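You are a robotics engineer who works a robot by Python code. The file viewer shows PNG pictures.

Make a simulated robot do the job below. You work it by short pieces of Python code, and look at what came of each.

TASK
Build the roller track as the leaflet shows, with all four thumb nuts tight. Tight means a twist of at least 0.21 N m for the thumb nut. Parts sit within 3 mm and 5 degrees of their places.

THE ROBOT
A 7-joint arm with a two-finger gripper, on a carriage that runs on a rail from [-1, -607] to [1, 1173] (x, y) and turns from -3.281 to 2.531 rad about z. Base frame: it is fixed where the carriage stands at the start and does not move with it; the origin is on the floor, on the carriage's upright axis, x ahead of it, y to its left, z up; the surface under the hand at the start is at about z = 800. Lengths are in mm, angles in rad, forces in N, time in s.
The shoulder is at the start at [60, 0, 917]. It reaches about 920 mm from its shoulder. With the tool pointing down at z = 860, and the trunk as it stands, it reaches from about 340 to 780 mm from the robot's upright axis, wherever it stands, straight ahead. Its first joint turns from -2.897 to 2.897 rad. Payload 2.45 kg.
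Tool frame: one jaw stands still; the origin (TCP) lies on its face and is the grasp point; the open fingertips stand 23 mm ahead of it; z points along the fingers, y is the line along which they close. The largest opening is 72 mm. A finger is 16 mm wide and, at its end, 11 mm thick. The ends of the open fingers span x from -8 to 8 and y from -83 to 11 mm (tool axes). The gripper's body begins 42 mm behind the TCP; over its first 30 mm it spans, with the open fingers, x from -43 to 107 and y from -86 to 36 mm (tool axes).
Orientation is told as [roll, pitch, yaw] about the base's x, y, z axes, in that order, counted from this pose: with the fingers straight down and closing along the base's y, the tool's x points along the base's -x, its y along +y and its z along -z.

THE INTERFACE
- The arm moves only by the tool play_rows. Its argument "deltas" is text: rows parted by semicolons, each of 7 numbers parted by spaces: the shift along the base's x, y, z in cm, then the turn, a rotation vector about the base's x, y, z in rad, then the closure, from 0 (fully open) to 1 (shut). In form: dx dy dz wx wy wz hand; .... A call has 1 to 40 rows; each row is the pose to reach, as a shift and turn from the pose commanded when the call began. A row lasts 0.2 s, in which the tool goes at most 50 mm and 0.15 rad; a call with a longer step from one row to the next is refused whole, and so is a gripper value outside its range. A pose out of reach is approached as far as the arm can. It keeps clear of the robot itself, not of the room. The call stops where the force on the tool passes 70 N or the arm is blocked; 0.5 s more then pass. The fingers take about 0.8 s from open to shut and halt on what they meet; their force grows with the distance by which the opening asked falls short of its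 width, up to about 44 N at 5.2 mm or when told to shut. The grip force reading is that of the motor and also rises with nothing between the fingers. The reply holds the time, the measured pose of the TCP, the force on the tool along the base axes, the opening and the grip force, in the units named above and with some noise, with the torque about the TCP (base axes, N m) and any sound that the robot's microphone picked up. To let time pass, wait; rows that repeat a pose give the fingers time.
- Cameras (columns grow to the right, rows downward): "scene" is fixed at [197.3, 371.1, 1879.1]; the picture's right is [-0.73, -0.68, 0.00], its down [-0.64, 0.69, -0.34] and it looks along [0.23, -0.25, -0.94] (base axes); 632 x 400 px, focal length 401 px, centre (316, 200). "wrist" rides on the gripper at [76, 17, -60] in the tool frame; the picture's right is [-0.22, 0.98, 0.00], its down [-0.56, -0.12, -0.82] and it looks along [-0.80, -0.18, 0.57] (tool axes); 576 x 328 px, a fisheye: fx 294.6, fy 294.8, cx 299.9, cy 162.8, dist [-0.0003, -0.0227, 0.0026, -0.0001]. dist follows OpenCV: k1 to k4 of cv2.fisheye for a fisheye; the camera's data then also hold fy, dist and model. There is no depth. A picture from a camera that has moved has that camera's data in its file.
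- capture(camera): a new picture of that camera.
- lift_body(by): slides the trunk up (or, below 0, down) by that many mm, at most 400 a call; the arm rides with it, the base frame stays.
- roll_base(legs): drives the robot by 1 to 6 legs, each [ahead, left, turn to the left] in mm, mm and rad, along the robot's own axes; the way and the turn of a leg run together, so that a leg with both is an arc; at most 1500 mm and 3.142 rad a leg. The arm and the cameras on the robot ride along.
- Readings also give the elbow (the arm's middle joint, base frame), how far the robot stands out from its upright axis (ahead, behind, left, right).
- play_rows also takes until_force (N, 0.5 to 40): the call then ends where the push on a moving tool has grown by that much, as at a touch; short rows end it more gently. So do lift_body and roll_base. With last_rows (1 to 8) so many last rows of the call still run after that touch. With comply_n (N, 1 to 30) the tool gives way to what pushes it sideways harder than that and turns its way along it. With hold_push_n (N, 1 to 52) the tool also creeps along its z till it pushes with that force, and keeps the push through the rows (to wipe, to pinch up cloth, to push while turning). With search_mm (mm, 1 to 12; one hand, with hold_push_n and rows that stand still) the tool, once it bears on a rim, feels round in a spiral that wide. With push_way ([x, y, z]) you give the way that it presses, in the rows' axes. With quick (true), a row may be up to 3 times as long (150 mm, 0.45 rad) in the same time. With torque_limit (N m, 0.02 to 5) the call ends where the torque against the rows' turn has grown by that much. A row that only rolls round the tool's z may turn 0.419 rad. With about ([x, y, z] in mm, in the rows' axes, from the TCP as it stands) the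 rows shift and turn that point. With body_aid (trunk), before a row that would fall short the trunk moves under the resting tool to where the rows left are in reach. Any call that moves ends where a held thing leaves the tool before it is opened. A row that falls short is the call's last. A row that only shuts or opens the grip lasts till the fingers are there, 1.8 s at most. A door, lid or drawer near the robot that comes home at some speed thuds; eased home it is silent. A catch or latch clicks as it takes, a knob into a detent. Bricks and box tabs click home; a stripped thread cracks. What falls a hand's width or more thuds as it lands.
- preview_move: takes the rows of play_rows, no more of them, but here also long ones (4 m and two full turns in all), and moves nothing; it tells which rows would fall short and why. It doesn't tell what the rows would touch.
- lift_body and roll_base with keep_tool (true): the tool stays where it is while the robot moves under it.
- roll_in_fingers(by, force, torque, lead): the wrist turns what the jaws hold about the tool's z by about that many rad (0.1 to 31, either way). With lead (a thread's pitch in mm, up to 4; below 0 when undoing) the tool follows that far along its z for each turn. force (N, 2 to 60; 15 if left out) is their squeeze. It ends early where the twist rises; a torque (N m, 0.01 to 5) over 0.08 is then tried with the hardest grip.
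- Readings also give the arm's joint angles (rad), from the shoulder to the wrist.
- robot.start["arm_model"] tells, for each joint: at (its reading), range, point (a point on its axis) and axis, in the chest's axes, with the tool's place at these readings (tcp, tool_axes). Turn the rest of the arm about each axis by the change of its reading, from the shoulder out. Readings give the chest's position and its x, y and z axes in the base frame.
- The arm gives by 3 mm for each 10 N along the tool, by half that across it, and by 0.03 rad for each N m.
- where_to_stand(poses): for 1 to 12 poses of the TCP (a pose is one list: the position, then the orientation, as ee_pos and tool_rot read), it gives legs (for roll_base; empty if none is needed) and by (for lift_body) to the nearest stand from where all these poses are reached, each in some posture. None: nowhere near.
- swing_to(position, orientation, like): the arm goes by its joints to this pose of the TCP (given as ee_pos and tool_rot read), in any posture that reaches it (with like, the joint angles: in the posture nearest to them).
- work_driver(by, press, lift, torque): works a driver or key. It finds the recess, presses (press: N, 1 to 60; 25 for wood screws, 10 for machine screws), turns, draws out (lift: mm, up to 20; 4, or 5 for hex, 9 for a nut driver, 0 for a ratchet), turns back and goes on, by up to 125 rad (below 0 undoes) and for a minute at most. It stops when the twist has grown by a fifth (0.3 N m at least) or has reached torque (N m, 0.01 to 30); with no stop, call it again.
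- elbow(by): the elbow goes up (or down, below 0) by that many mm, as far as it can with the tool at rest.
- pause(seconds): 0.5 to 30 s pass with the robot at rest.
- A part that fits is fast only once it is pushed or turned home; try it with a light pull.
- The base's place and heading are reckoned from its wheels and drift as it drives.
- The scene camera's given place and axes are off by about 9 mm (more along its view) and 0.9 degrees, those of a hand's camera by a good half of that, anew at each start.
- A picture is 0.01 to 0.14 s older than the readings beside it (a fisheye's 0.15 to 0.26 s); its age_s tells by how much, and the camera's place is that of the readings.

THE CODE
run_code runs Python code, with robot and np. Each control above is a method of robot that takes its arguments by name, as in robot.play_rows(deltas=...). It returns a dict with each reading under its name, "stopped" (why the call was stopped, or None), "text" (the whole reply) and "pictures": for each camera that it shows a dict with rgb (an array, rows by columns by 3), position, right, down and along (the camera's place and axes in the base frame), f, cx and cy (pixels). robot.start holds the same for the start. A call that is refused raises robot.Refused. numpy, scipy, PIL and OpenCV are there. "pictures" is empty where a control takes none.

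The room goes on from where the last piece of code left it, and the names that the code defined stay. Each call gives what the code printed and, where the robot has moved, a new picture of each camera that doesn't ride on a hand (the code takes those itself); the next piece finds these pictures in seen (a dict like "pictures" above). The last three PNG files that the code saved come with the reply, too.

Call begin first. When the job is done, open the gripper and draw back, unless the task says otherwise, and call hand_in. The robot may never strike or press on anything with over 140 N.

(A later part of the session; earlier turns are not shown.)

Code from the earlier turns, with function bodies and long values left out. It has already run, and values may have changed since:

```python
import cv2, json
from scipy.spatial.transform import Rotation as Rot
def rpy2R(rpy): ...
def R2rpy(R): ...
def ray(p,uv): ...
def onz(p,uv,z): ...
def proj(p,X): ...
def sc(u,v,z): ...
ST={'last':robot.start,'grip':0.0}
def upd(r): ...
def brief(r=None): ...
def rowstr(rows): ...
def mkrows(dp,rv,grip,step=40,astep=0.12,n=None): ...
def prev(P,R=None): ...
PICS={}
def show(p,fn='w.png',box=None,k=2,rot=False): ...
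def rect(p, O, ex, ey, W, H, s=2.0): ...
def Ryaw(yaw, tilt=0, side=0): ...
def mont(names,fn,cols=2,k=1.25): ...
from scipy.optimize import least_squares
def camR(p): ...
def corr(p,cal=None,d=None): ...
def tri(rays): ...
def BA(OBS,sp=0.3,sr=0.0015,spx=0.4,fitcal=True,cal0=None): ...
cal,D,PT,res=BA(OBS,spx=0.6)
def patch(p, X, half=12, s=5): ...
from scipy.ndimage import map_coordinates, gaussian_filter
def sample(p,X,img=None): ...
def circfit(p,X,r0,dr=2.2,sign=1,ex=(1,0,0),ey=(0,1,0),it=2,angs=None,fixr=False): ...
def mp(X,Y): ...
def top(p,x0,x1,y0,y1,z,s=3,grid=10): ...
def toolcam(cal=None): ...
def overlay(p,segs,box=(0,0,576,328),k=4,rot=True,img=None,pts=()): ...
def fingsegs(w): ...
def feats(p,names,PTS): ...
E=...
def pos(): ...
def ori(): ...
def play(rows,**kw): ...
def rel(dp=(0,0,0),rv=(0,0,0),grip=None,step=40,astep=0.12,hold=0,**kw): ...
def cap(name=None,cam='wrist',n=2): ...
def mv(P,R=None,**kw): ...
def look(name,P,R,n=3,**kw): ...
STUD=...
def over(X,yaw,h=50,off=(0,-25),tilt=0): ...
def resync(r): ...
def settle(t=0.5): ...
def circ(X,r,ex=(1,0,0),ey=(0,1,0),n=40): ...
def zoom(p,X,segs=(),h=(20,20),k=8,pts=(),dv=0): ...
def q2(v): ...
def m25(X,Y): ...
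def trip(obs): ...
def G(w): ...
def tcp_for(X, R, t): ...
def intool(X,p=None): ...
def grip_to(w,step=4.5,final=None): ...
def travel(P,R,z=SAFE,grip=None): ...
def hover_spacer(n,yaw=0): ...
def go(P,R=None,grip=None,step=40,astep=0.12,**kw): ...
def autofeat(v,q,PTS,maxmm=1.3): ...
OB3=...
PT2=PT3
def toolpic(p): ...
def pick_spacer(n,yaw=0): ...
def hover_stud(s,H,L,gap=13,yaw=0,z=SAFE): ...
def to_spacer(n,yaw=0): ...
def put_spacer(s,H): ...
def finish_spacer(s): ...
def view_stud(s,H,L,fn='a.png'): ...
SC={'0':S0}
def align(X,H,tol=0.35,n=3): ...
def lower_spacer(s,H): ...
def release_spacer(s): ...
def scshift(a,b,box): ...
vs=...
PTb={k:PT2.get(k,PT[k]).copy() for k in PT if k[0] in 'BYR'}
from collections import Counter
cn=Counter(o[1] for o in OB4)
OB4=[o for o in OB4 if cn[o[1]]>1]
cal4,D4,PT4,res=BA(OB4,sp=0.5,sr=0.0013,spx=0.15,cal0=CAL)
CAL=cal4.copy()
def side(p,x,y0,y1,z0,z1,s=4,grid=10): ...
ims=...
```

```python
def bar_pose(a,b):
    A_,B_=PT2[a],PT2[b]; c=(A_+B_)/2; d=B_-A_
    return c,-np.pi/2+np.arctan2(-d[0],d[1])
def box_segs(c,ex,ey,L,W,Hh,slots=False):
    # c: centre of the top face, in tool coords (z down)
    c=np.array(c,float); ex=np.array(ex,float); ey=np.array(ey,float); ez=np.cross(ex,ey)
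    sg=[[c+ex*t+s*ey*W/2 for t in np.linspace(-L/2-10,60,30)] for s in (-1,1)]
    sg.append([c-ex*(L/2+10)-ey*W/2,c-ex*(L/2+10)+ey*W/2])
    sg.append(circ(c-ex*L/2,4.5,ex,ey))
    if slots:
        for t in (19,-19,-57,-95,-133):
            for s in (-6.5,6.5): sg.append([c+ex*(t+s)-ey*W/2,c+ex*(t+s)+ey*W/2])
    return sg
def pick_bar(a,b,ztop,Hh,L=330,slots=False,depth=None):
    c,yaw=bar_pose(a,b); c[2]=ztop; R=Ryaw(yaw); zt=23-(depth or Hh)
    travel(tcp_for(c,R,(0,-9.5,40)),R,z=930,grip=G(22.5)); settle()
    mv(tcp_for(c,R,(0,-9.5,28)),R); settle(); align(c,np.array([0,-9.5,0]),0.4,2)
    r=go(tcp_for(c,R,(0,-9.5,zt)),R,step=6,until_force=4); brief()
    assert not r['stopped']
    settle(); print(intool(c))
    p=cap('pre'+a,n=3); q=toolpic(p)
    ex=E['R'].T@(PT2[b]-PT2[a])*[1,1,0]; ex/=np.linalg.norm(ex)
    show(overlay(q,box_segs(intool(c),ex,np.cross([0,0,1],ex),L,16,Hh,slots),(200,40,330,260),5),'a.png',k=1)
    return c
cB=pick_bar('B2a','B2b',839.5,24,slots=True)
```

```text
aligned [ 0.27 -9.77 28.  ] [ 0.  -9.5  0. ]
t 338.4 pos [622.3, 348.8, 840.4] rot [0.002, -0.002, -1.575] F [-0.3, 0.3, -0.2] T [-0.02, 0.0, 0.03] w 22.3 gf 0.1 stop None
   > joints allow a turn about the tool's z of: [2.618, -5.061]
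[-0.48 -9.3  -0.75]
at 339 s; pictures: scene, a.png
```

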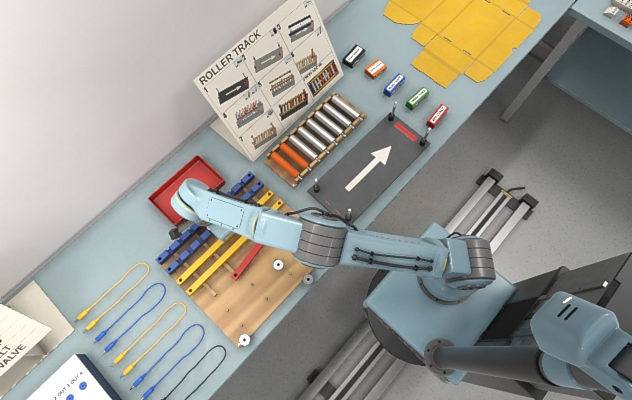

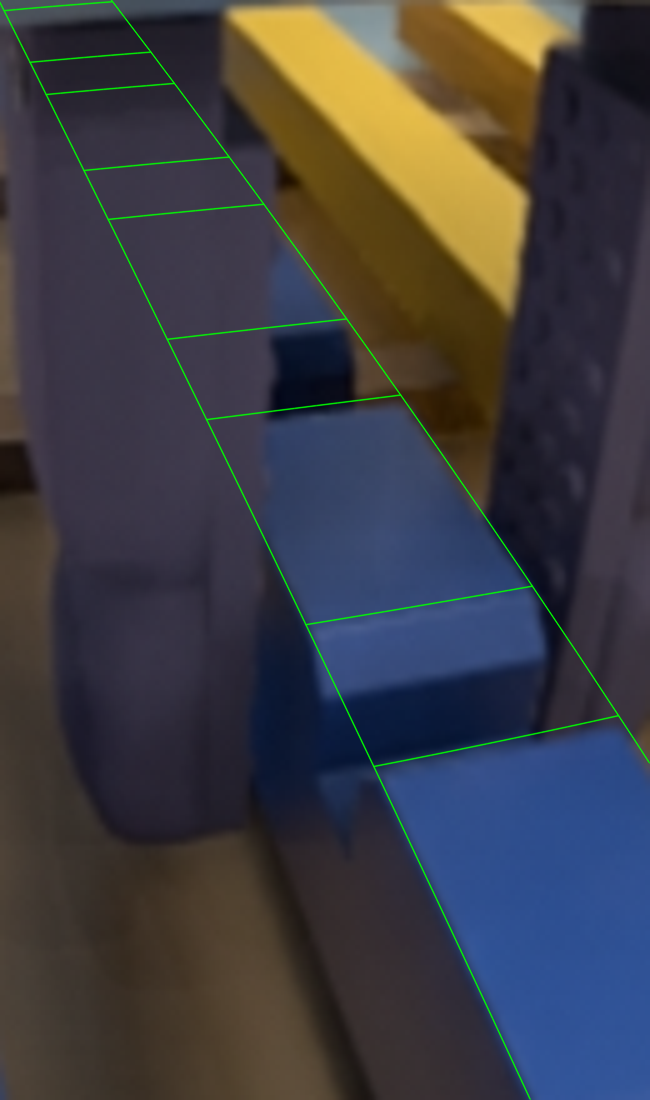

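```python
def edge_obs(q,segs,rng=4):
    # segs: list of (A,B) 3D end points; returns (seg index, t, measured pixel, normal, strength)
    out=[]; im=gaussian_filter(q['rgb'].astype(np.float32),(0.6,0.6,0))
    for i,(A_,B_) in enumerate(segs):
        n=max(4,int(np.linalg.norm(proj(q,A_)-proj(q,B_))/2))
        for t in np.linspace(0,1,n):
            X=A_+(B_-A_)*t; u=proj(q,X); d=proj(q,X+(B_-A_)*0.01)-u; d/=np.linalg.norm(d); nn=np.array([-d[1],d[0]])
            if not(rng<u[0]<575-rng and rng<u[1]<327-rng): continue
            s=np.arange(-rng,rng+.01,0.1); uv=u+s[:,None]*nn
            V=np.stack([map_coordinates(im[...,c],[uv[:,1],uv[:,0]],order=3,prefilter=False) for c in range(3)],1)
            g=np.linalg.norm(np.gradient(V,axis=0),axis=1); j=g.argmax()
            if 1<j<len(s)-2: out.append((i,t,uv[j],nn,g[j]))
    return out
def fit_edges(q,model,x0,sig,rng=4,it=2,spx=0.5):
    x0=np.array(x0,float); x=x0.copy()
    for k in range(it):
        ob=edge_obs(q,model(x),rng if k==0 else 2.5)
        I=np.array([o[0] for o in ob]); T=np.array([o[1] for o in ob])[:,None]; U=np.array([o[2] for o in ob]); N=np.array([o[3] for o in ob])
        def f(x):
            S=np.array(model(x)); X=S[I,0]+(S[I,1]-S[I,0])*T
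            return np.concatenate([((proj(q,X)-U)*N).sum(1)/spx,(x-x0)/sig])
        s=least_squares(f,x,loss='soft_l1',x_scale=sig); x=s.x
    r=s.fun[:len(I)]*spx
    return x,{i:(int((I==i).sum()),round(float(np.median(r[I==i])),2)) for i in sorted(set(I.tolist()))}
def blue_model(x):
    c=x[:3]; Rm=Rot.from_euler('yz',[x[5],x[3]]).as_matrix(); h=x[4]
    P=lambda a,b:c+Rm@np.array([a,b,0.])
    return [(P(27,8),P(48,8)),(P(27,-8),P(48,-8)),(P(2,8),P(11,8)),(P(-11,-8),P(0,-8)),(P(-42,-8),P(-28,-8)),
            (P(19+h,6),P(19+h,-6)),(P(19-h,6),P(19-h,-6)),(P(-19+h,3),P(-19+h,-6)),(P(-19-h,-2),P(-19-h,-6.5))]
sigB=np.array([1,1,1,0.01,0.5,0.002])
c0=intool(cB); q=toolpic(PICS['preB2a'])
xpre,rs=fit_edges(q,blue_model,[*c0,0,6.5,0],sigB); print('pre',xpre[:3],xpre[3:]*[1000,1,1000],rs)
grip_to(11); grip_to(0,11); brief()
rel((0,0,12),step=4); settle(1); brief()
p=cap('heldB2',n=3); q=toolpic(p)
xh,rs=fit_edges(q,blue_model,[*(xpre[:3]+[0,1.3,0]),0,6.5,0],sigB); print('held',xh[:3],xh[3:]*[1000,1,1000],rs)
show(overlay(q,blue_model(xh),(200,20,330,260),5),'a.png',k=1)
```

```text
pre [-1.29 -9.92  0.48] [1.53 6.52 2.09] {0: (32, 0.01), 1: (31, 0.0), 2: (8, -0.04), 3: (9, 0.1), 4: (8, -0.05), 5: (18, 0.26), 6: (16, 0.11), 7: (10, -0.02), 8: (4, -0.21)}
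t 340.8 pos [622.3, 348.8, 840.0] rot [0.0, -0.002, -1.573] F [-0.9, -0.8, -0.1] T [0.01, 0.03, -0.04] w 15.8 gf 43.9 stop None
   > mean force: [-0.46, -0.2, -0.21]
   > joints allow a turn about the tool's z of: [2.618, -5.061]
t 342.8 pos [621.4, 348.4, 851.2] rot [0.002, -0.002, -1.573] F [-0.3, -0.8, -3.0] T [-0.02, -0.03, -0.04] w 15.8 gf 43.6 stop None
   > mean force: [-0.05, -0.41, -3.3]
held [-1.12 -8.68  0.42] [4.94 6.4  5.35] {0: (32, -0.08), 1: (31, 0.01), 2: (7, 0.25), 3: (8, -0.1), 4: (8, -0.09), 5: (18, 0.38), 6: (17, -0.1), 7: (10, -0.12), 8: (4, -0.06)}
Traceback (most recent call last):
  File "code43", line 38, in <module>
    show(overlay(q,blue_model(xh),(200,20,330,260),5),'a.png',k=1)
         ~~~~~~~^^^^^^^^^^^^^^^^^^^^^^^^^^^^^^^^^^^^^
  File "code13", line 20, in overlay
    uv=(proj(p,sg)-np.array(box[:2])+0.5)*k-0.5
        ~~~~^^^^^^
  File "code2", line 27, in proj
    X=np.asarray(X,float); d=X-np.array(p['position'])
                             ~^~~~~~~~~~~~~~~~~~~~~~~~
ValueError: operands could not be broadcast together with shapes (20,) (3,)
at 343 s; pictures: scene
```

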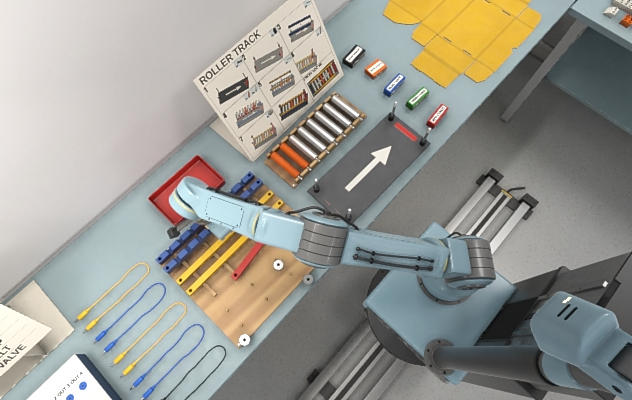

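```python
def blob(img,uv,sign=-1,rad=2.3,ch=None,it=4):
    g=img.astype(np.float32); g=g.sum(2)/3 if ch is None else g[...,ch]
    u=np.array(uv,float)
    a=np.arange(-rad,rad+.01,0.25); XX,YY=np.meshgrid(a,a); m=np.hypot(XX,YY)<=rad; XX=XX[m]; YY=YY[m]
    x0,y0=int(u[0])-10,int(u[1])-10; sub=g[y0:y0+21,x0:x0+21]
    for _ in range(it):
        V=map_coordinates(sub,[YY+u[1]-y0,XX+u[0]-x0],order=3)
        def f(x): return x[2]+x[3]*np.exp(-(((XX-x[0])**2+(YY-x[1])**2)/(2*x[4]**2))**1.5)-V
        s=least_squares(f,[0,0,V.max() if sign<0 else V.min(),sign*np.ptp(V),1.3])
        u=u+np.clip(s.x[:2],-1,1)
    return u,s.x[3],np.sqrt(np.mean(s.fun**2))
s0=SC['0']
ini=dict(B1a=(477,702),B1b=(120,1033),B2a=(516,735),B2b=(157,1076),Y1a=(558,776),Y1b=(202,1120),Y2a=(598,812),Y2b=(241,1161),Ra=(537,951),Rb=(421,1100),N1=(627,921),N2=(593,1058),N4=(458,1358))
so=[]
for n,(u,v) in ini.items():
    uv,a,e=blob(s0['rgb'],(130+u/4-0.375,v/4-0.375),ch=2 if n[0]=='B' else 0); so.append((n,PT2[n],uv))
s3=SC['3']
for n,(u,v) in dict(A=(744,360),B=(877,480),C=(1058,52),D=(1196,158)).items():
    uv,a,e=blob(s3['rgb'],(290+(u-640)/4-0.375,90+v/4-0.375),sign=1); so.append((n,STUD[n],uv)); print(n,uv,a,e)
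def scam(x,p=None):
    q=dict(p or s0); Rc=camR(s0)@Rot.from_rotvec(x[3:6]).as_matrix(); q['position']=s0['position']+x[:3]; q['right'],q['down'],q['along']=Rc.T; return q
XS=np.array([o[1] for o in so]); US=np.array([o[2] for o in so])
s=least_squares(lambda x:np.concatenate([(proj(scam(x),XS)-US).ravel()/0.12,x/np.array([9,9,9,.02,.02,.02])]),np.zeros(6),loss='soft_l1',x_scale='jac'); SCAL=s.x
print(SCAL[:3],SCAL[3:]*1000)
for n,X,uv in so: print(n,onz(scam(SCAL),uv,X[2])-X)
```

```text
A [315.52 179.48] 142.8532501333626 11.415073344745739
B [349.16 209.43] 181.58697546562755 13.003335537907443
C [395.51 101.99] 92.04752032053027 6.723911690455517
D [429.24 128.53] 152.77842433624022 19.995896296563746
[-2.19  7.76 11.95] [-3.67 -7.65  6.18]
B1a [-0.26  0.32  0.  ]
B1b [ 0.06 -0.02  0.  ]
B2a [ 0.15 -0.06  0.  ]
B2b [0.02 0.14 0.  ]
Y1a [-0.28  0.43 -0.  ]
Y1b [-0.34  0.26 -0.  ]
Y2a [-0.14  0.32  0.  ]
Y2b [-0.13 -0.14  0.  ]
Ra [ 0.1  -0.16  0.  ]
Rb [ 0.21 -0.21  0.  ]
N1 [ 0.25  0.07 -0.  ]
N2 [ 0.27 -0.17  0.  ]
N4 [-0.01 -0.14  0.  ]
A [0.26 0.27 0.  ]
B [ 0.09 -0.57  0.  ]
C [-0.05 -0.15  0.  ]
D [-0.65  0.22  0.  ]
at 343 s; pictures: none, as the robot has not moved
```

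```python
BAR={'c':np.array([-0.9,-8.3,0.2]),'psi':0.002,'L':330,'H':24,'pit':0.0}
def bar_holes(R=None,P=None):
    R=E['R'] if R is None else R; P=pos() if P is None else P
    ex=np.array([np.cos(BAR['psi']),np.sin(BAR['psi']),-BAR['pit']])
    return [P+R@(BAR['c']+s*ex*BAR['L']/2) for s in (1,-1)]   # rear (camera side), front; on the top face
def bar_target(sr,sf,zbot):
    a,b=STUD[sr],STUD[sf]; d=a-b; c=(a+b)/2; c[2]=zbot+BAR['H']
    R=Ryaw(np.arctan2(-d[1],-d[0])+BAR['psi'])
    return tcp_for(c,R,BAR['c']),R
def scene_holes(sr,sf,ch=2,fn='a.png'):
    s=cap(cam='scene',n=4); q=scam(SCAL,s); out=[]; ims=[]
    for X,n in zip(bar_holes(),(sr,sf)):
        u0=proj(q,X); uv,a,e=blob(s['rgb'],u0,ch=ch); Xs=onz(q,uv,X[2])
        print(n,'hole-stud by pose',(X-STUD[n])[:2],'by scene',(Xs-STUD[n])[:2],'amp',round(a),'rms',round(e,1),'z',X[2].round(1))
        out.append(Xs); u=np.round(u0).astype(int)
        ims.append(overlay(q,[circ(Xs,4.5)],(u[0]-25,u[1]-25,u[0]+25,u[1]+25),10,rot=False))
    show(np.hstack(ims),fn,k=1); return out
P,R=bar_target('A','C',903); print(P,R2rpy(R))
mv([pos()[0],pos()[1],960],step=25); mv([500,250,960],step=30); mv([P[0],P[1],960],R,step=30); mv(P,R,step=12); settle(1); brief()
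scene_holes('A','C')
p=cap(n=3); show(p,'b.png',rot=True)
```

```text
[492.16 -86.17 927.2 ] [ 0.    0.   -1.59]
t 350.6 pos [493.1, -85.6, 927.6] rot [-0.001, -0.001, -1.598] F [0.0, -0.1, -3.7] T [-0.03, -0.02, 0.03] w 15.8 gf 44.1 stop None
   > mean force: [0.08, -0.05, -2.84]
A hole-stud by pose [ 1.63 -0.67] by scene [1.22 0.54] amp -111 rms 2.7 z 926.3
C hole-stud by pose [ 0.49 -1.44] by scene [-1.68 -4.06] amp -55 rms 26.2 z 926.9
at 351 s; pictures: scene, a.png, b.png
```

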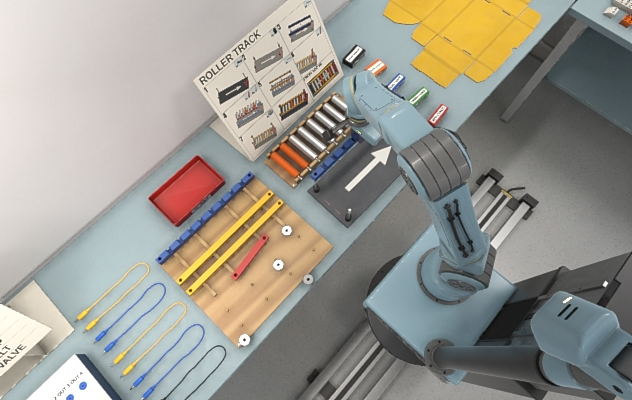

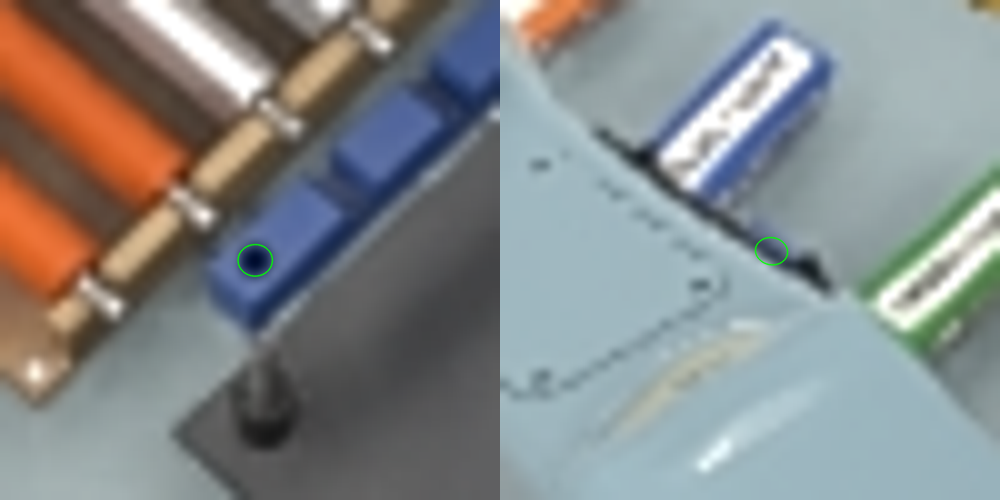

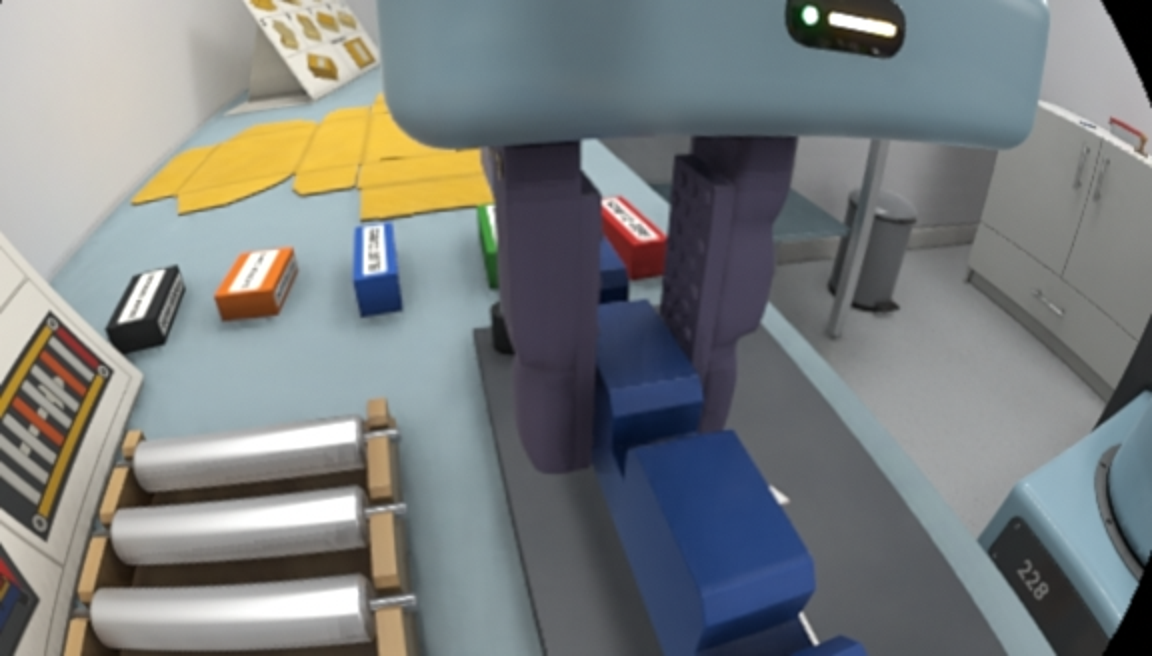

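```python
BAR['c']=np.array([-0.1,-8.5,0.2])
def ft(n=4):
    F=[];T=[]
    for i in range(n):
        r=settle(0.5); F.append(r.get('mean force',r['force'])); T.append(r['torque'])
    return np.mean(F,0),np.mean(T,0)
def bstat(sr,sf,n=4,tag=''):
    F,T=ft(n); F=F-BAR['F0']; T=T-BAR['T0']
    a,b=bar_holes(); L=BAR['L']/2000
    u=(a-b)/np.linalg.norm(a-b); v=np.cross([0,0,1],u)   # u: front->rear ; v: lateral
    dz=np.cross(u,[0,0,1])@T/L    # rear minus front vertical force
    dl=T[2]/L                     # rear minus front lateral force along v
    print(tag,'zbot r/f %.1f %.1f'%(a[2]-BAR['H'],b[2]-BAR['H']),'err r',(a-STUD[sr])[:2],'f',(b-STUD[sf])[:2],'F',F,'Fz r-f %.2f'%dz,'Flat r-f %.2f'%dl,'rot',(R2rpy(E['R'])*1000).round(0))
    return F,dz,dl
def bar_fix(sr,sf,dz=0):
    a,b=bar_holes(); ea=(a-STUD[sr])*[1,1,0]; eb=(b-STUD[sf])*[1,1,0]
    u=(a-b)*[1,1,0]/BAR['L']; v=np.cross([0,0,1],u); th=-((ea-eb)@v)/BAR['L']
    rel(-(ea+eb)/2+[0,0,dz],(0,0,th))
print(list(ST['last'].keys()))
bar_fix('A','C'); BAR['F0'],BAR['T0']=ft(8); print(BAR['F0'],BAR['T0'])
bstat('A','C'); scene_holes('A','C')
rel((0,0,-3)); bstat('A','C')
rel((0,0,-1.5)); bstat('A','C')
rel((0,0,-1.5)); bstat('A','C')
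```

```text
['stopped', 'text', 'time_s', 'ee_pos', 'tool_rot', 'force', 'mean force', 'torque', 'gripper_width', 'grip_force', 'joint angles', 'elbow', 'trunk travel left (down, up)', 'robot x, y, heading', 'stands out', 'chest position', 'chest axes', 'pictures']
[ 0.04  0.09 -3.29] [ 0.01 -0.04 -0.01]
 zbot r/f 902.7 903.4 err r [-0.34  0.15] f [-1.53 -0.62] F [-0.27 -0.08  0.05] Fz r-f -0.06 Flat r-f -0.02 rot [   -2.    -2. -1598.]
A hole-stud by pose [-0.34  0.15] by scene [-0.19  0.79] amp -120 rms 6.1 z 926.7
C hole-stud by pose [-1.53 -0.62] by scene [ 2.49 -4.01] amp -60 rms 29.7 z 927.4
 zbot r/f 899.6 900.2 err r [-0.47  0.38] f [-1.44 -0.4 ] F [ 0.06 -0.25 -0.09] Fz r-f -0.00 Flat r-f 0.05 rot [   -2.    -2. -1597.]
 zbot r/f 898.1 898.7 err r [-0.28  0.14] f [-1.27 -0.64] F [-0.18 -0.1  -0.07] Fz r-f -0.02 Flat r-f 0.05 rot [   -1.    -2. -1597.]
 zbot r/f 896.4 897.0 err r [-0.17  0.1 ] f [-1.28 -0.67] F [-0.02 -0.27 -0.11] Fz r-f 0.01 Flat r-f -0.04 rot [   -2.    -2. -1597.]
at 365 s; pictures: scene, a.png
```

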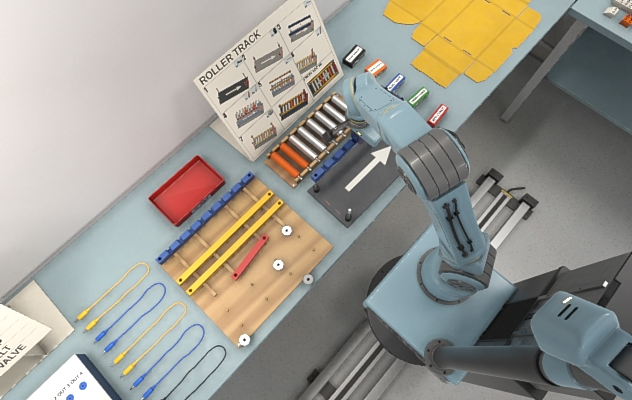

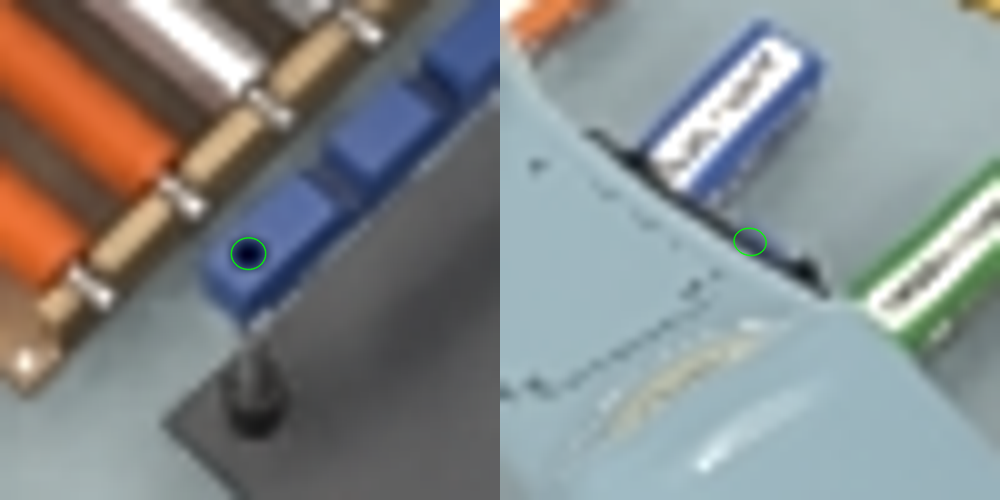

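```python
def bdown(sr,sf,dist,step=1.5,thr=0.6,n=3):
    for i in range(int(round(dist/step))):
        rel((0,0,-step)); F,dz,dl=bstat(sr,sf,n)
        if abs(dz)>thr or F[2]>1.5 or abs(dl)>1.2 or np.hypot(F[0],F[1])>3: return True
    return False
bdown('A','C',6)
```

```text
zbot r/f 895.0 895.5 err r [-0.1   0.55] f [-1.03 -0.23] F [-0.23 -0.23 -0.14] Fz r-f -0.05 Flat r-f -0.06 rot [   -1.    -2. -1597.]
 zbot r/f 893.8 894.4 err r [0.28 0.77] f [-0.8 -0. ] F [-0.14 -0.34 -0.03] Fz r-f -0.09 Flat r-f 0.12 rot [   -2.    -2. -1597.]
 zbot r/f 891.8 893.6 err r [-0.22  0.95] f [-0.44  0.15] F [ 0.05 -2.43  0.4 ] Fz r-f -0.55 Flat r-f 0.12 rot [   -2.    -5. -1595.]
 zbot r/f 890.7 891.8 err r [-0.15  0.94] f [-0.44  0.14] F [ 0.04 -0.51  0.18] Fz r-f 0.01 Flat r-f 0.12 rot [   -2.    -3. -1595.]
at 373 s; pictures: scene
```

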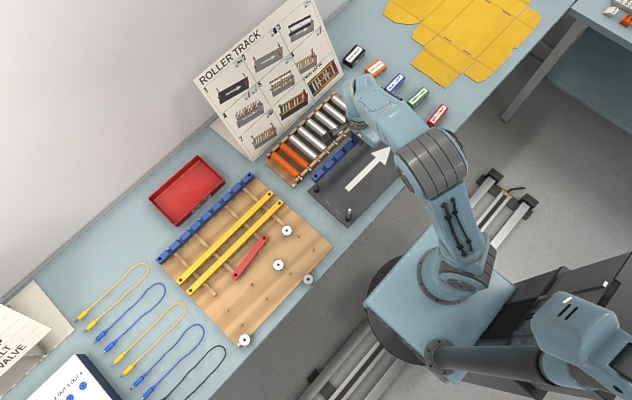

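```python
rel((0.2,-1.0,0)); bstat('A','C'); scene_holes('A','C')
bdown('A','C',9)
```

```text
zbot r/f 890.9 891.7 err r [0.22 0.27] f [-0.55 -0.52] F [-0.09 -0.26  0.21] Fz r-f -0.06 Flat r-f 0.11 rot [   -2.    -3. -1596.]
A hole-stud by pose [0.22 0.27] by scene [0.64 0.67] amp -109 rms 4.3 z 914.9
C hole-stud by pose [-0.55 -0.52] by scene [ 7.1  -3.34] amp -65 rms 29.0 z 915.7
 zbot r/f 889.0 889.9 err r [0.15 0.33] f [-0.53 -0.46] F [-0.14  0.13 -0.01] Fz r-f -0.07 Flat r-f -0.00 rot [   -2.    -3. -1596.]
 zbot r/f 887.9 888.7 err r [-0.01  0.56] f [-0.91 -0.22] F [-0.   -0.12 -0.1 ] Fz r-f -0.07 Flat r-f 0.06 rot [   -2.    -2. -1597.]
 zbot r/f 886.3 887.2 err r [-0.03  0.64] f [-0.87 -0.15] F [-0.   -0.34 -0.1 ] Fz r-f -0.05 Flat r-f 0.06 rot [   -2.    -3. -1597.]
 zbot r/f 885.1 885.8 err r [0.4  0.79] f [-0.47  0.01] F [-0.07 -0.03  0.05] Fz r-f -0.11 Flat r-f -0.00 rot [   -2.    -2. -1597.]
 zbot r/f 883.3 884.3 err r [0.62 0.74] f [-0.33 -0.04] F [-0.04 -0.12  0.1 ] Fz r-f -0.05 Flat r-f -0.06 rot [   -2.    -3. -1597.]
 zbot r/f 882.4 883.3 err r [0.96 0.79] f [0.04 0.  ] F [-0.35 -0.16  0.03] Fz r-f 0.09 Flat r-f 0.02 rot [   -1.    -3. -1597.]
at 387 s; pictures: scene, a.png
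```

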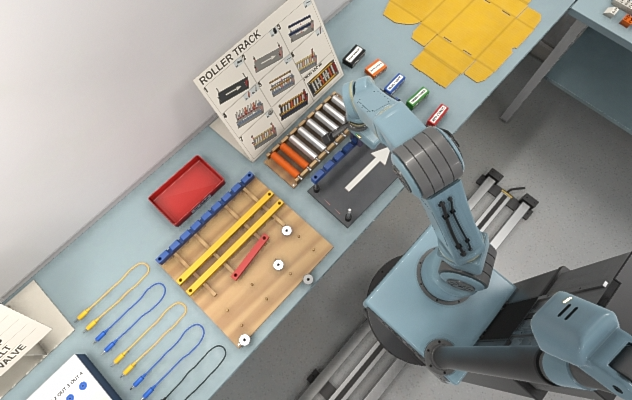

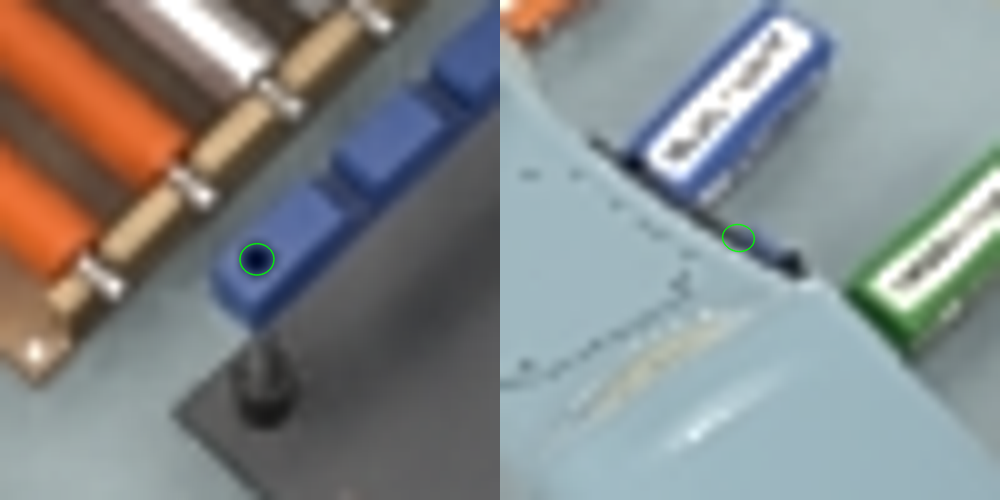

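```python
rel((-0.4,-0.6,0)); bstat('A','C'); scene_holes('A','C')
bdown('A','C',18)
```

```text
zbot r/f 882.6 883.4 err r [0.16 0.41] f [-0.84 -0.37] F [-0.03 -0.08  0.2 ] Fz r-f -0.09 Flat r-f 0.07 rot [   -2.    -3. -1597.]
A hole-stud by pose [0.16 0.41] by scene [0.52 0.01] amp -110 rms 4.0 z 906.6
C hole-stud by pose [-0.84 -0.37] by scene [-3.82 -6.97] amp -106 rms 26.4 z 907.4
 zbot r/f 880.9 881.7 err r [-0.2   0.01] f [-1.1  -0.77] F [ 0.22 -0.06  0.31] Fz r-f -0.08 Flat r-f -0.75 rot [   -2.    -3. -1597.]
 zbot r/f 879.5 879.8 err r [-0.85 -0.33] f [-0.64 -1.15] F [0.9  0.04 0.25] Fz r-f 0.12 Flat r-f -0.83 rot [    0.    -1. -1593.]
 zbot r/f 877.4 877.9 err r [-0.82 -0.33] f [-0.13 -1.16] F [ 0.45 -0.05  0.05] Fz r-f 0.09 Flat r-f -0.63 rot [    0.    -2. -1592.]
 zbot r/f 875.9 876.5 err r [-0.47 -0.2 ] f [-0.32 -1.01] F [ 0.97 -0.34  0.04] Fz r-f 0.16 Flat r-f -0.87 rot [    0.    -2. -1594.]
 zbot r/f 874.7 875.2 err r [-0.35 -0.28] f [-0.3  -1.09] F [1.09 0.09 0.03] Fz r-f 0.24 Flat r-f -1.17 rot [    0.    -2. -1594.]
 zbot r/f 873.0 873.6 err r [-0.34 -0.23] f [-0.16 -1.04] F [0.7  0.1  0.21] Fz r-f 0.14 Flat r-f -0.71 rot [    0.    -2. -1594.]
 zbot r/f 871.7 872.2 err r [-0.64 -0.24] f [-0.05 -1.06] F [0.99 0.12 0.17] Fz r-f 0.05 Flat r-f -0.81 rot [   -0.    -2. -1592.]
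 zbot r/f 869.7 870.8 err r [-0.71 -0.51] f [ 0.18 -1.34] F [ 0.48 -0.02 -0.48] Fz r-f -0.29 Flat r-f -0.35 rot [    0.    -3. -1591.]
 zbot r/f 868.9 869.1 err r [-0.29 -0.37] f [-0.56 -1.17] F [2.57 0.14 0.42] Fz r-f 0.42 Flat r-f -1.19 rot [   -1.    -1. -1595.]
 zbot r/f 868.6 866.8 err r [-0.91 -0.6 ] f [-0.63 -1.41] F [ 0.82 -0.65  2.05] Fz r-f 1.91 Flat r-f -0.95 rot [   -0.     6. -1593.]
at 410 s; pictures: scene, a.png
```

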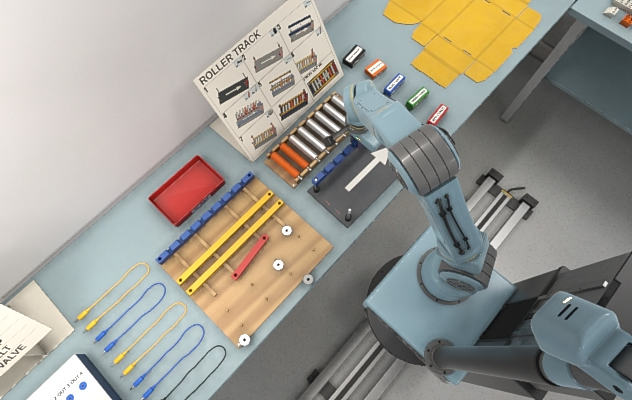

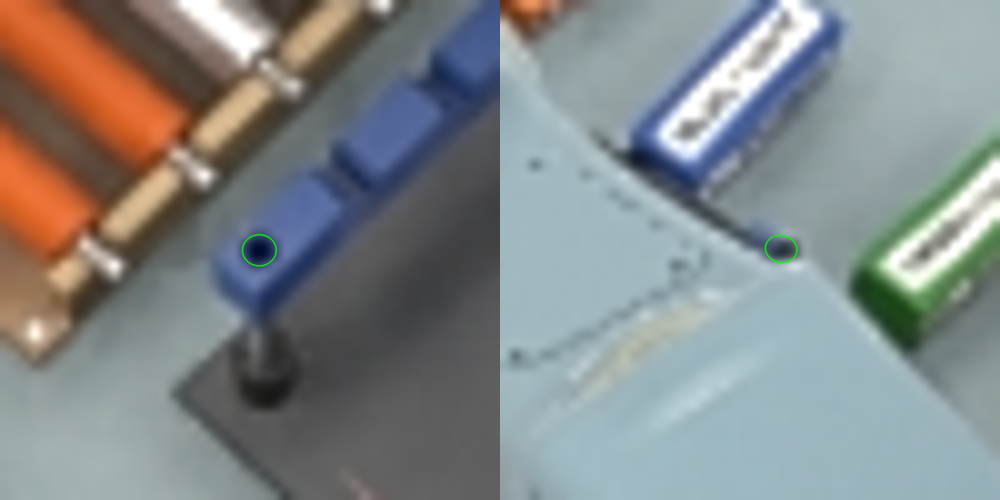

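```python
rel((0.8,0,0.3)); bstat('A','C'); scene_holes('A','C')
```

```text
zbot r/f 868.8 867.5 err r [-0.72 -0.64] f [ 0.1  -1.47] F [ 0.71 -0.6   1.5 ] Fz r-f 1.30 Flat r-f -0.64 rot [   -1.     4. -1592.]
A hole-stud by pose [-0.72 -0.64] by scene [-1.45  2.28] amp 31 rms 41.8 z 892.8
C hole-stud by pose [ 0.1  -1.47] by scene [-2.92  3.14] amp -52067 rms 2.8 z 891.5
at 412 s; pictures: scene, a.png
```

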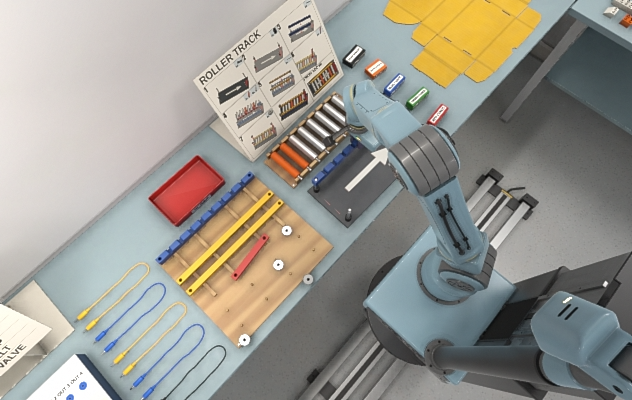

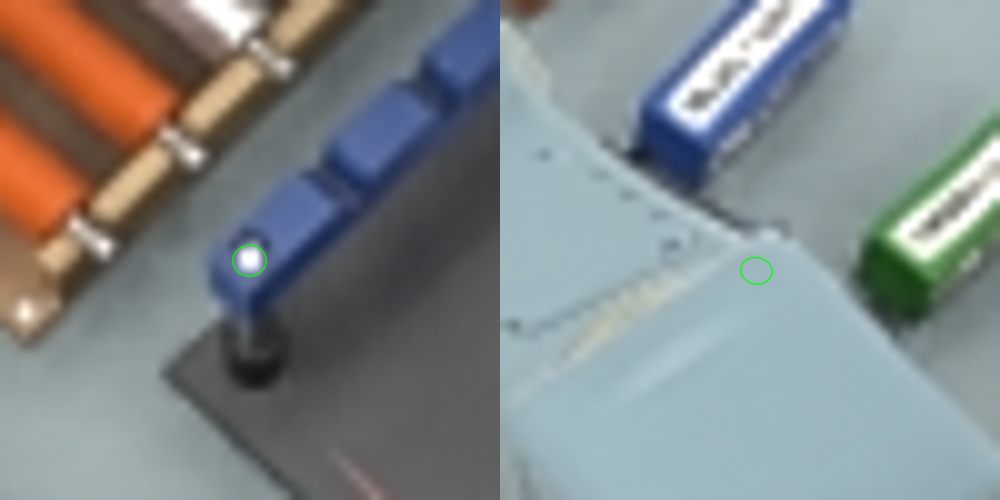

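```python
def wiggle(rx,ry,n=10,turns=1,about=None,dth=0):
    rows=[]
    for i in range(n*turns+1):
        a=2*np.pi*i/n; rows.append([rx*np.cos(a)/10,ry*np.sin(a)/10,0,0,0,dth*np.cos(a),ST['grip']])
    rows.append([0]*6+[ST['grip']])
    return play(rows)
rel((0.6,0,0)); F,dz,dl=bstat('A','C')
for r_ in (0.6,1.0):
    if abs(dz)<0.5: break
    wiggle(r_,r_*0.8); F,dz,dl=bstat('A','C',tag='w%.1f'%r_)
```

```text
zbot r/f 868.8 867.6 err r [-0.56 -0.65] f [ 0.25 -1.48] F [ 0.66 -0.46  1.46] Fz r-f 1.33 Flat r-f -0.60 rot [   -1.     4. -1592.]
w0.6 zbot r/f 868.8 867.6 err r [-0.56 -0.65] f [ 0.25 -1.48] F [-1.09  0.1   0.05] Fz r-f 0.03 Flat r-f -1.19 rot [   -1.     4. -1592.]
at 419 s; pictures: scene
```

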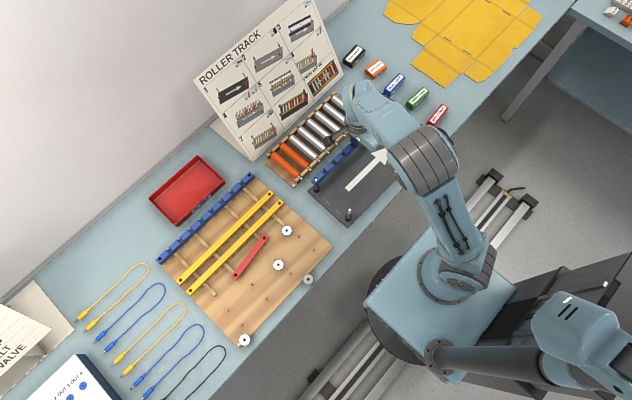

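```python
_w=wiggle
def wiggle(*a,**k):
    r=_w(*a,**k); E['fresh']=True; E['v']+=0.3**2; return r
rel((-0.4,0,0),(0,0,-0.002)); bstat('A','C')
bdown('A','C',6,step=2)
```

```text
zbot r/f 867.6 868.6 err r [-0.18 -0.44] f [ 0.02 -1.25] F [-1.13  0.06  0.06] Fz r-f -0.05 Flat r-f -1.13 rot [   -2.    -3. -1593.]
 zbot r/f 865.9 866.3 err r [-0.59 -0.17] f [ 0.69 -1.01] F [-0.38  0.08  0.02] Fz r-f 0.03 Flat r-f -0.37 rot [   -2.    -1. -1590.]
 zbot r/f 863.8 864.1 err r [-0.56 -0.14] f [ 0.69 -0.98] F [-0.62 -0.21  0.07] Fz r-f -0.01 Flat r-f -0.43 rot [   -2.    -1. -1590.]
 zbot r/f 861.6 862.5 err r [-0.63 -0.31] f [ 0.59 -1.15] F [-0.68 -0.24  0.14] Fz r-f -0.03 Flat r-f -0.55 rot [   -2.    -3. -1590.]
at 428 s; pictures: scene
```

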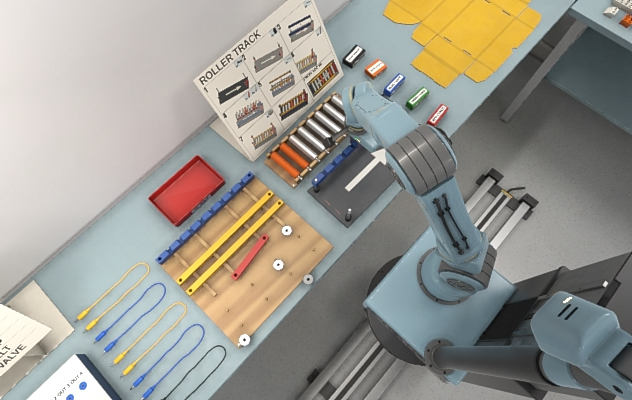

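```python
r=rel((0,0,-24),step=3,until_force=4); brief(); bstat('A','C')
if not r['stopped']:
    r=rel((0,0,-9),step=1.5,until_force=4); brief(); bstat('A','C')
p=cap(); show(p,'a.png',rot=True)
```

```text
t 429.6 pos [493.4, -86.6, 862.3] rot [0.0, -0.002, -1.59] F [-0.6, -0.1, -2.9] T [-0.01, -0.02, -0.08] w 15.8 gf 43.6 stop None
   > joints allow a turn about the tool's z of: [4.014, -4.887]
 zbot r/f 837.7 838.2 err r [-0.52 -0.59] f [ 0.96 -1.44] F [0.2  0.09 0.  ] Fz r-f -0.09 Flat r-f -0.16 rot [   -0.    -1. -1590.]
t 433.6 pos [492.3, -87.1, 856.3] rot [-0.002, 0.0, -1.59] F [0.6, 0.5, -3.1] T [0.13, -0.05, 0.0] w 15.8 gf 43.9 stop stopped in row 6: the force on the tool changed by as much as was asked; the commanded pose now lies on the row's line, as far along as the tool got
   > joints allow a turn about the tool's z of: [4.014, -4.887]
   > stopped in row 6: the force on the tool changed by as much as was asked; the commanded pose now lies on the row's line, as far along as the tool got
 zbot r/f 830.7 831.1 err r [-0.49 -0.82] f [ 0.99 -1.66] F [-0.27 -0.1   0.18] Fz r-f -0.03 Flat r-f -0.28 rot [   -2.    -1. -1590.]
at 436 s; pictures: scene, a.png
```

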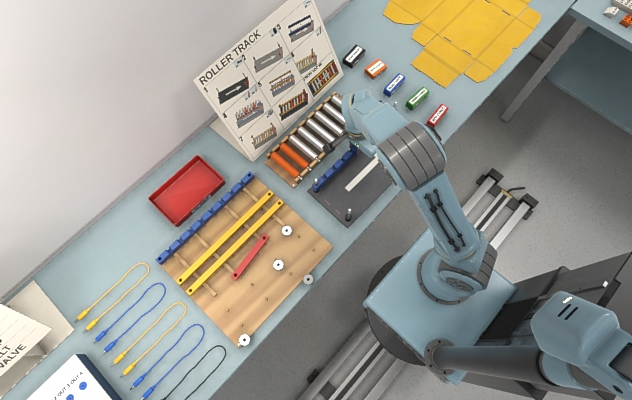

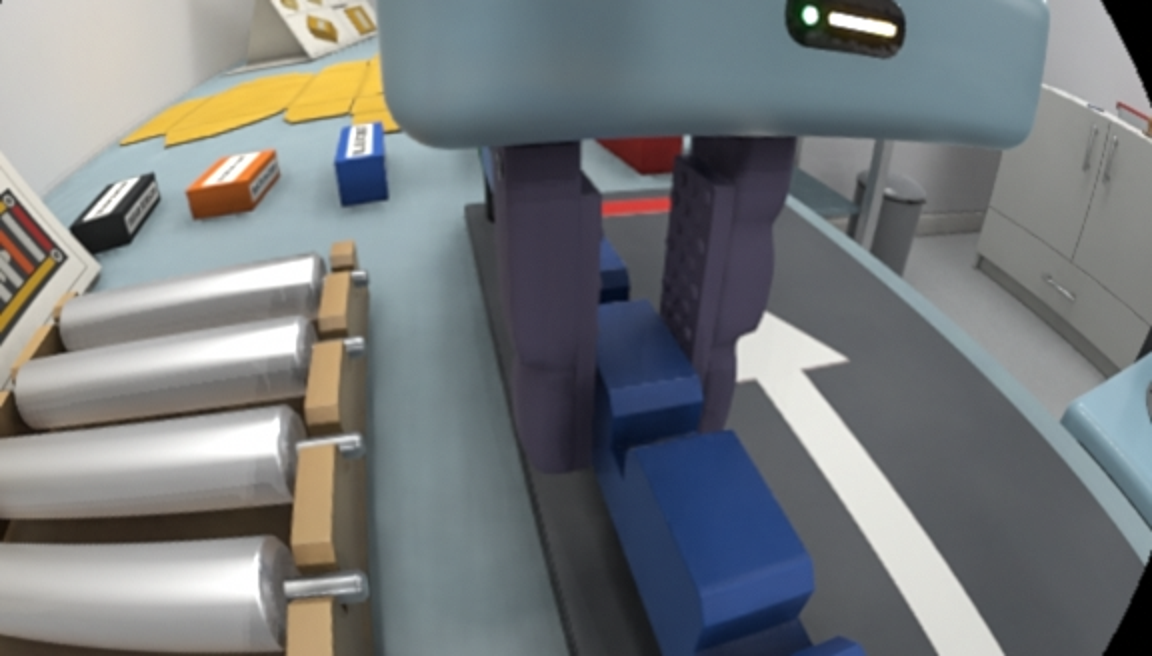

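```python
rel((0,0,-1.3)); F,dz,dl=bstat('A','C')
assert F[2]>1 and abs(dz)<F[2]
def release_bar():
    grip_to(28,6); rel(ori()@np.array([0,3,0])); settle(); rel((0,0,75),step=20)
release_bar()
cB=pick_bar('B1a','B1b',839.5,24,slots=True)
SC['4']=cap(cam='scene',n=4)
```

```text
zbot r/f 830.0 830.4 err r [-0.46 -0.85] f [ 0.97 -1.69] F [-0.43  0.07  3.35] Fz r-f -0.37 Flat r-f -0.40 rot [   -2.    -1. -1590.]
aligned [-0.05 -8.92 27.71] [ 0.  -9.5  0. ]
t 450.7 pos [663.8, 346.2, 838.4] rot [0.007, 0.003, -1.575] F [0.0, -0.7, 0.3] T [0.03, 0.01, 0.04] w 21.9 gf 0.0 stop None
   > joints allow a turn about the tool's z of: [2.094, -4.887]
[ 0.02 -9.99 -1.04]
at 451 s; pictures: scene, a.png
```

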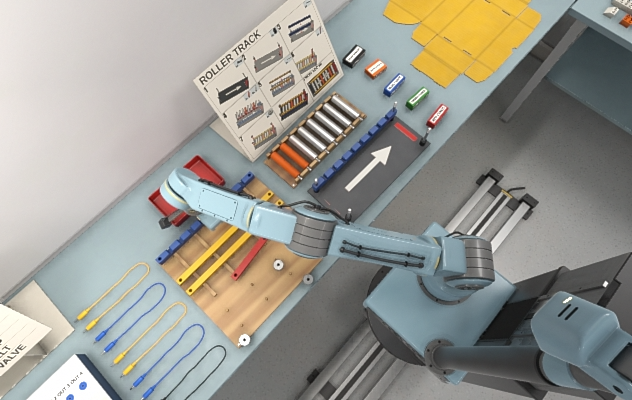

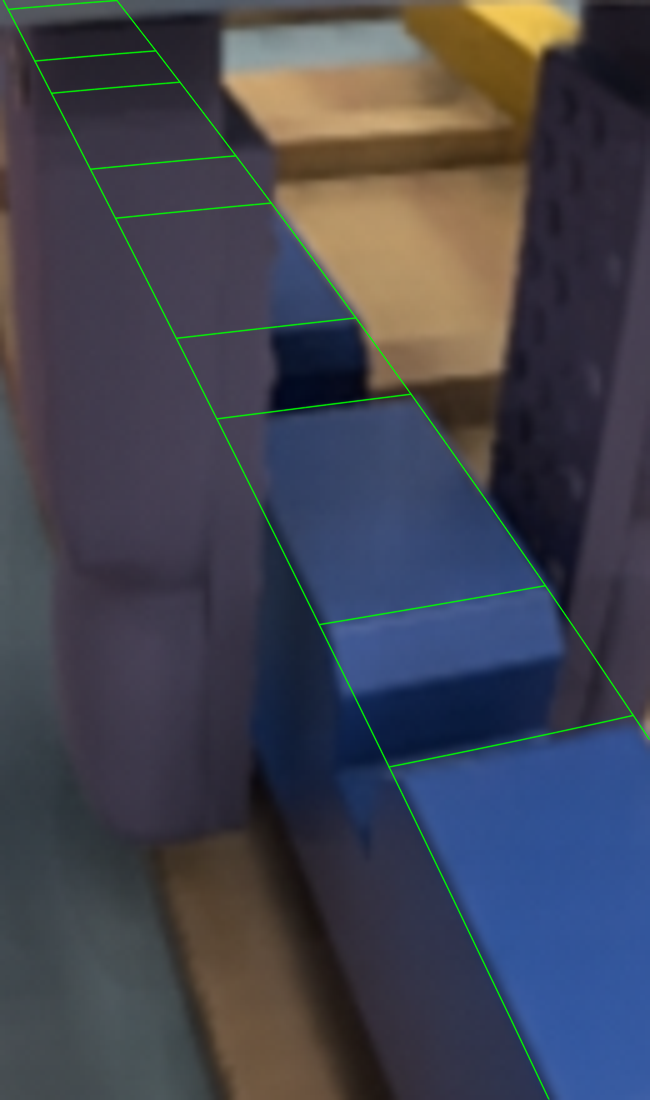

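```python
rel((-1.0,0,0)); settle(); c0=intool(cB); R_pick=E['R'].copy()
grip_to(11); grip_to(0,11); settle(); R_pick=E['R'].copy(); print(intool(cB),R2rpy(R_pick))
rel((0,0,12),step=4); settle(1); brief()
p=cap('heldB1',n=3); q=toolpic(p)
xh1,rs=fit_edges(q,blue_model,[c0[0],-8.3,c0[2],0,6.5,0],sigB); print('held',xh1[:3],xh1[3:]*[1000,1,1000],rs); print('first rail',xh[:3],xh[3:]*[1000,1,1000])
BAR.update(c=np.array([-0.1+(xh1[0]-xh[0])+(xh1[2]-xh[2])*1.2,-8.4,0.0]),psi=0.002,pit=0.0); print(BAR)
P,R=bar_target('B','D',903); print(P,R2rpy(R))
mv([pos()[0],pos()[1],960],step=25); mv([480,250,960],step=30); mv([P[0]+20,P[1]+100,960],R,step=30); mv([P[0],P[1],960],R,step=30); mv(P,R,step=12); settle(1); brief(); print(ST['last']['joint angles'])
BAR['F0'],BAR['T0']=ft(8); print(BAR['F0'],BAR['T0'])
bstat('B','D'); scene_holes('B','D')
```

```text
[-0.08 -8.96 -1.13] [ 0.01  0.   -1.58]
t 456.6 pos [661.4, 347.8, 850.9] rot [0.008, 0.004, -1.575] F [-0.4, 0.2, -3.5] T [-0.01, 0.0, -0.02] w 15.7 gf 43.7 stop None
   > mean force: [0.06, 0.03, -3.27]
held [-1.53 -8.85  0.6 ] [ 2.29  6.35 -0.42] {0: (32, -0.01), 1: (31, -0.01), 2: (7, -0.0), 3: (8, 0.07), 4: (8, -0.18), 5: (15, 0.1), 6: (17, -0.0), 7: (10, -0.18), 8: (4, 0.49)}
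first rail [-1.12 -8.68  0.42] [4.94 6.4  5.35]
{'c': array([-0.29, -8.4 ,  0.  ]), 'psi': 0.002, 'L': 330, 'H': 24, 'pit': 0.0, 'F0': array([ 0.04,  0.09, -3.29]), 'T0': array([ 0.01, -0.04, -0.01])}
[368.78 -83.26 927.  ] [ 0.    0.   -1.59]
t 465.5 pos [368.8, -82.2, 928.1] rot [-0.004, 0.005, -1.598] F [-0.4, -1.1, -2.6] T [0.03, -0.03, -0.01] w 15.7 gf 43.6 stop None
   > mean force: [-0.11, 0.04, -3.34]
[-0.682, 0.147, -1.026, 2.307, -0.051, 0.897, 0.887]
[-0.06  0.09 -3.28] [ 0.   -0.04  0.  ]
 zbot r/f 904.1 902.4 err r [ 0.32 -0.13] f [-0.52 -0.43] F [-0.01  0.17  0.05] Fz r-f -0.10 Flat r-f -0.09 rot [   -3.     5. -1597.]
B hole-stud by pose [ 0.32 -0.13] by scene [ 1.35 -0.05] amp -120 rms 5.8 z 928.1
D hole-stud by pose [-0.52 -0.43] by scene [-2.97 -9.14] amp 55892 rms 1.7 z 926.4
at 472 s; pictures: scene, a.png
```

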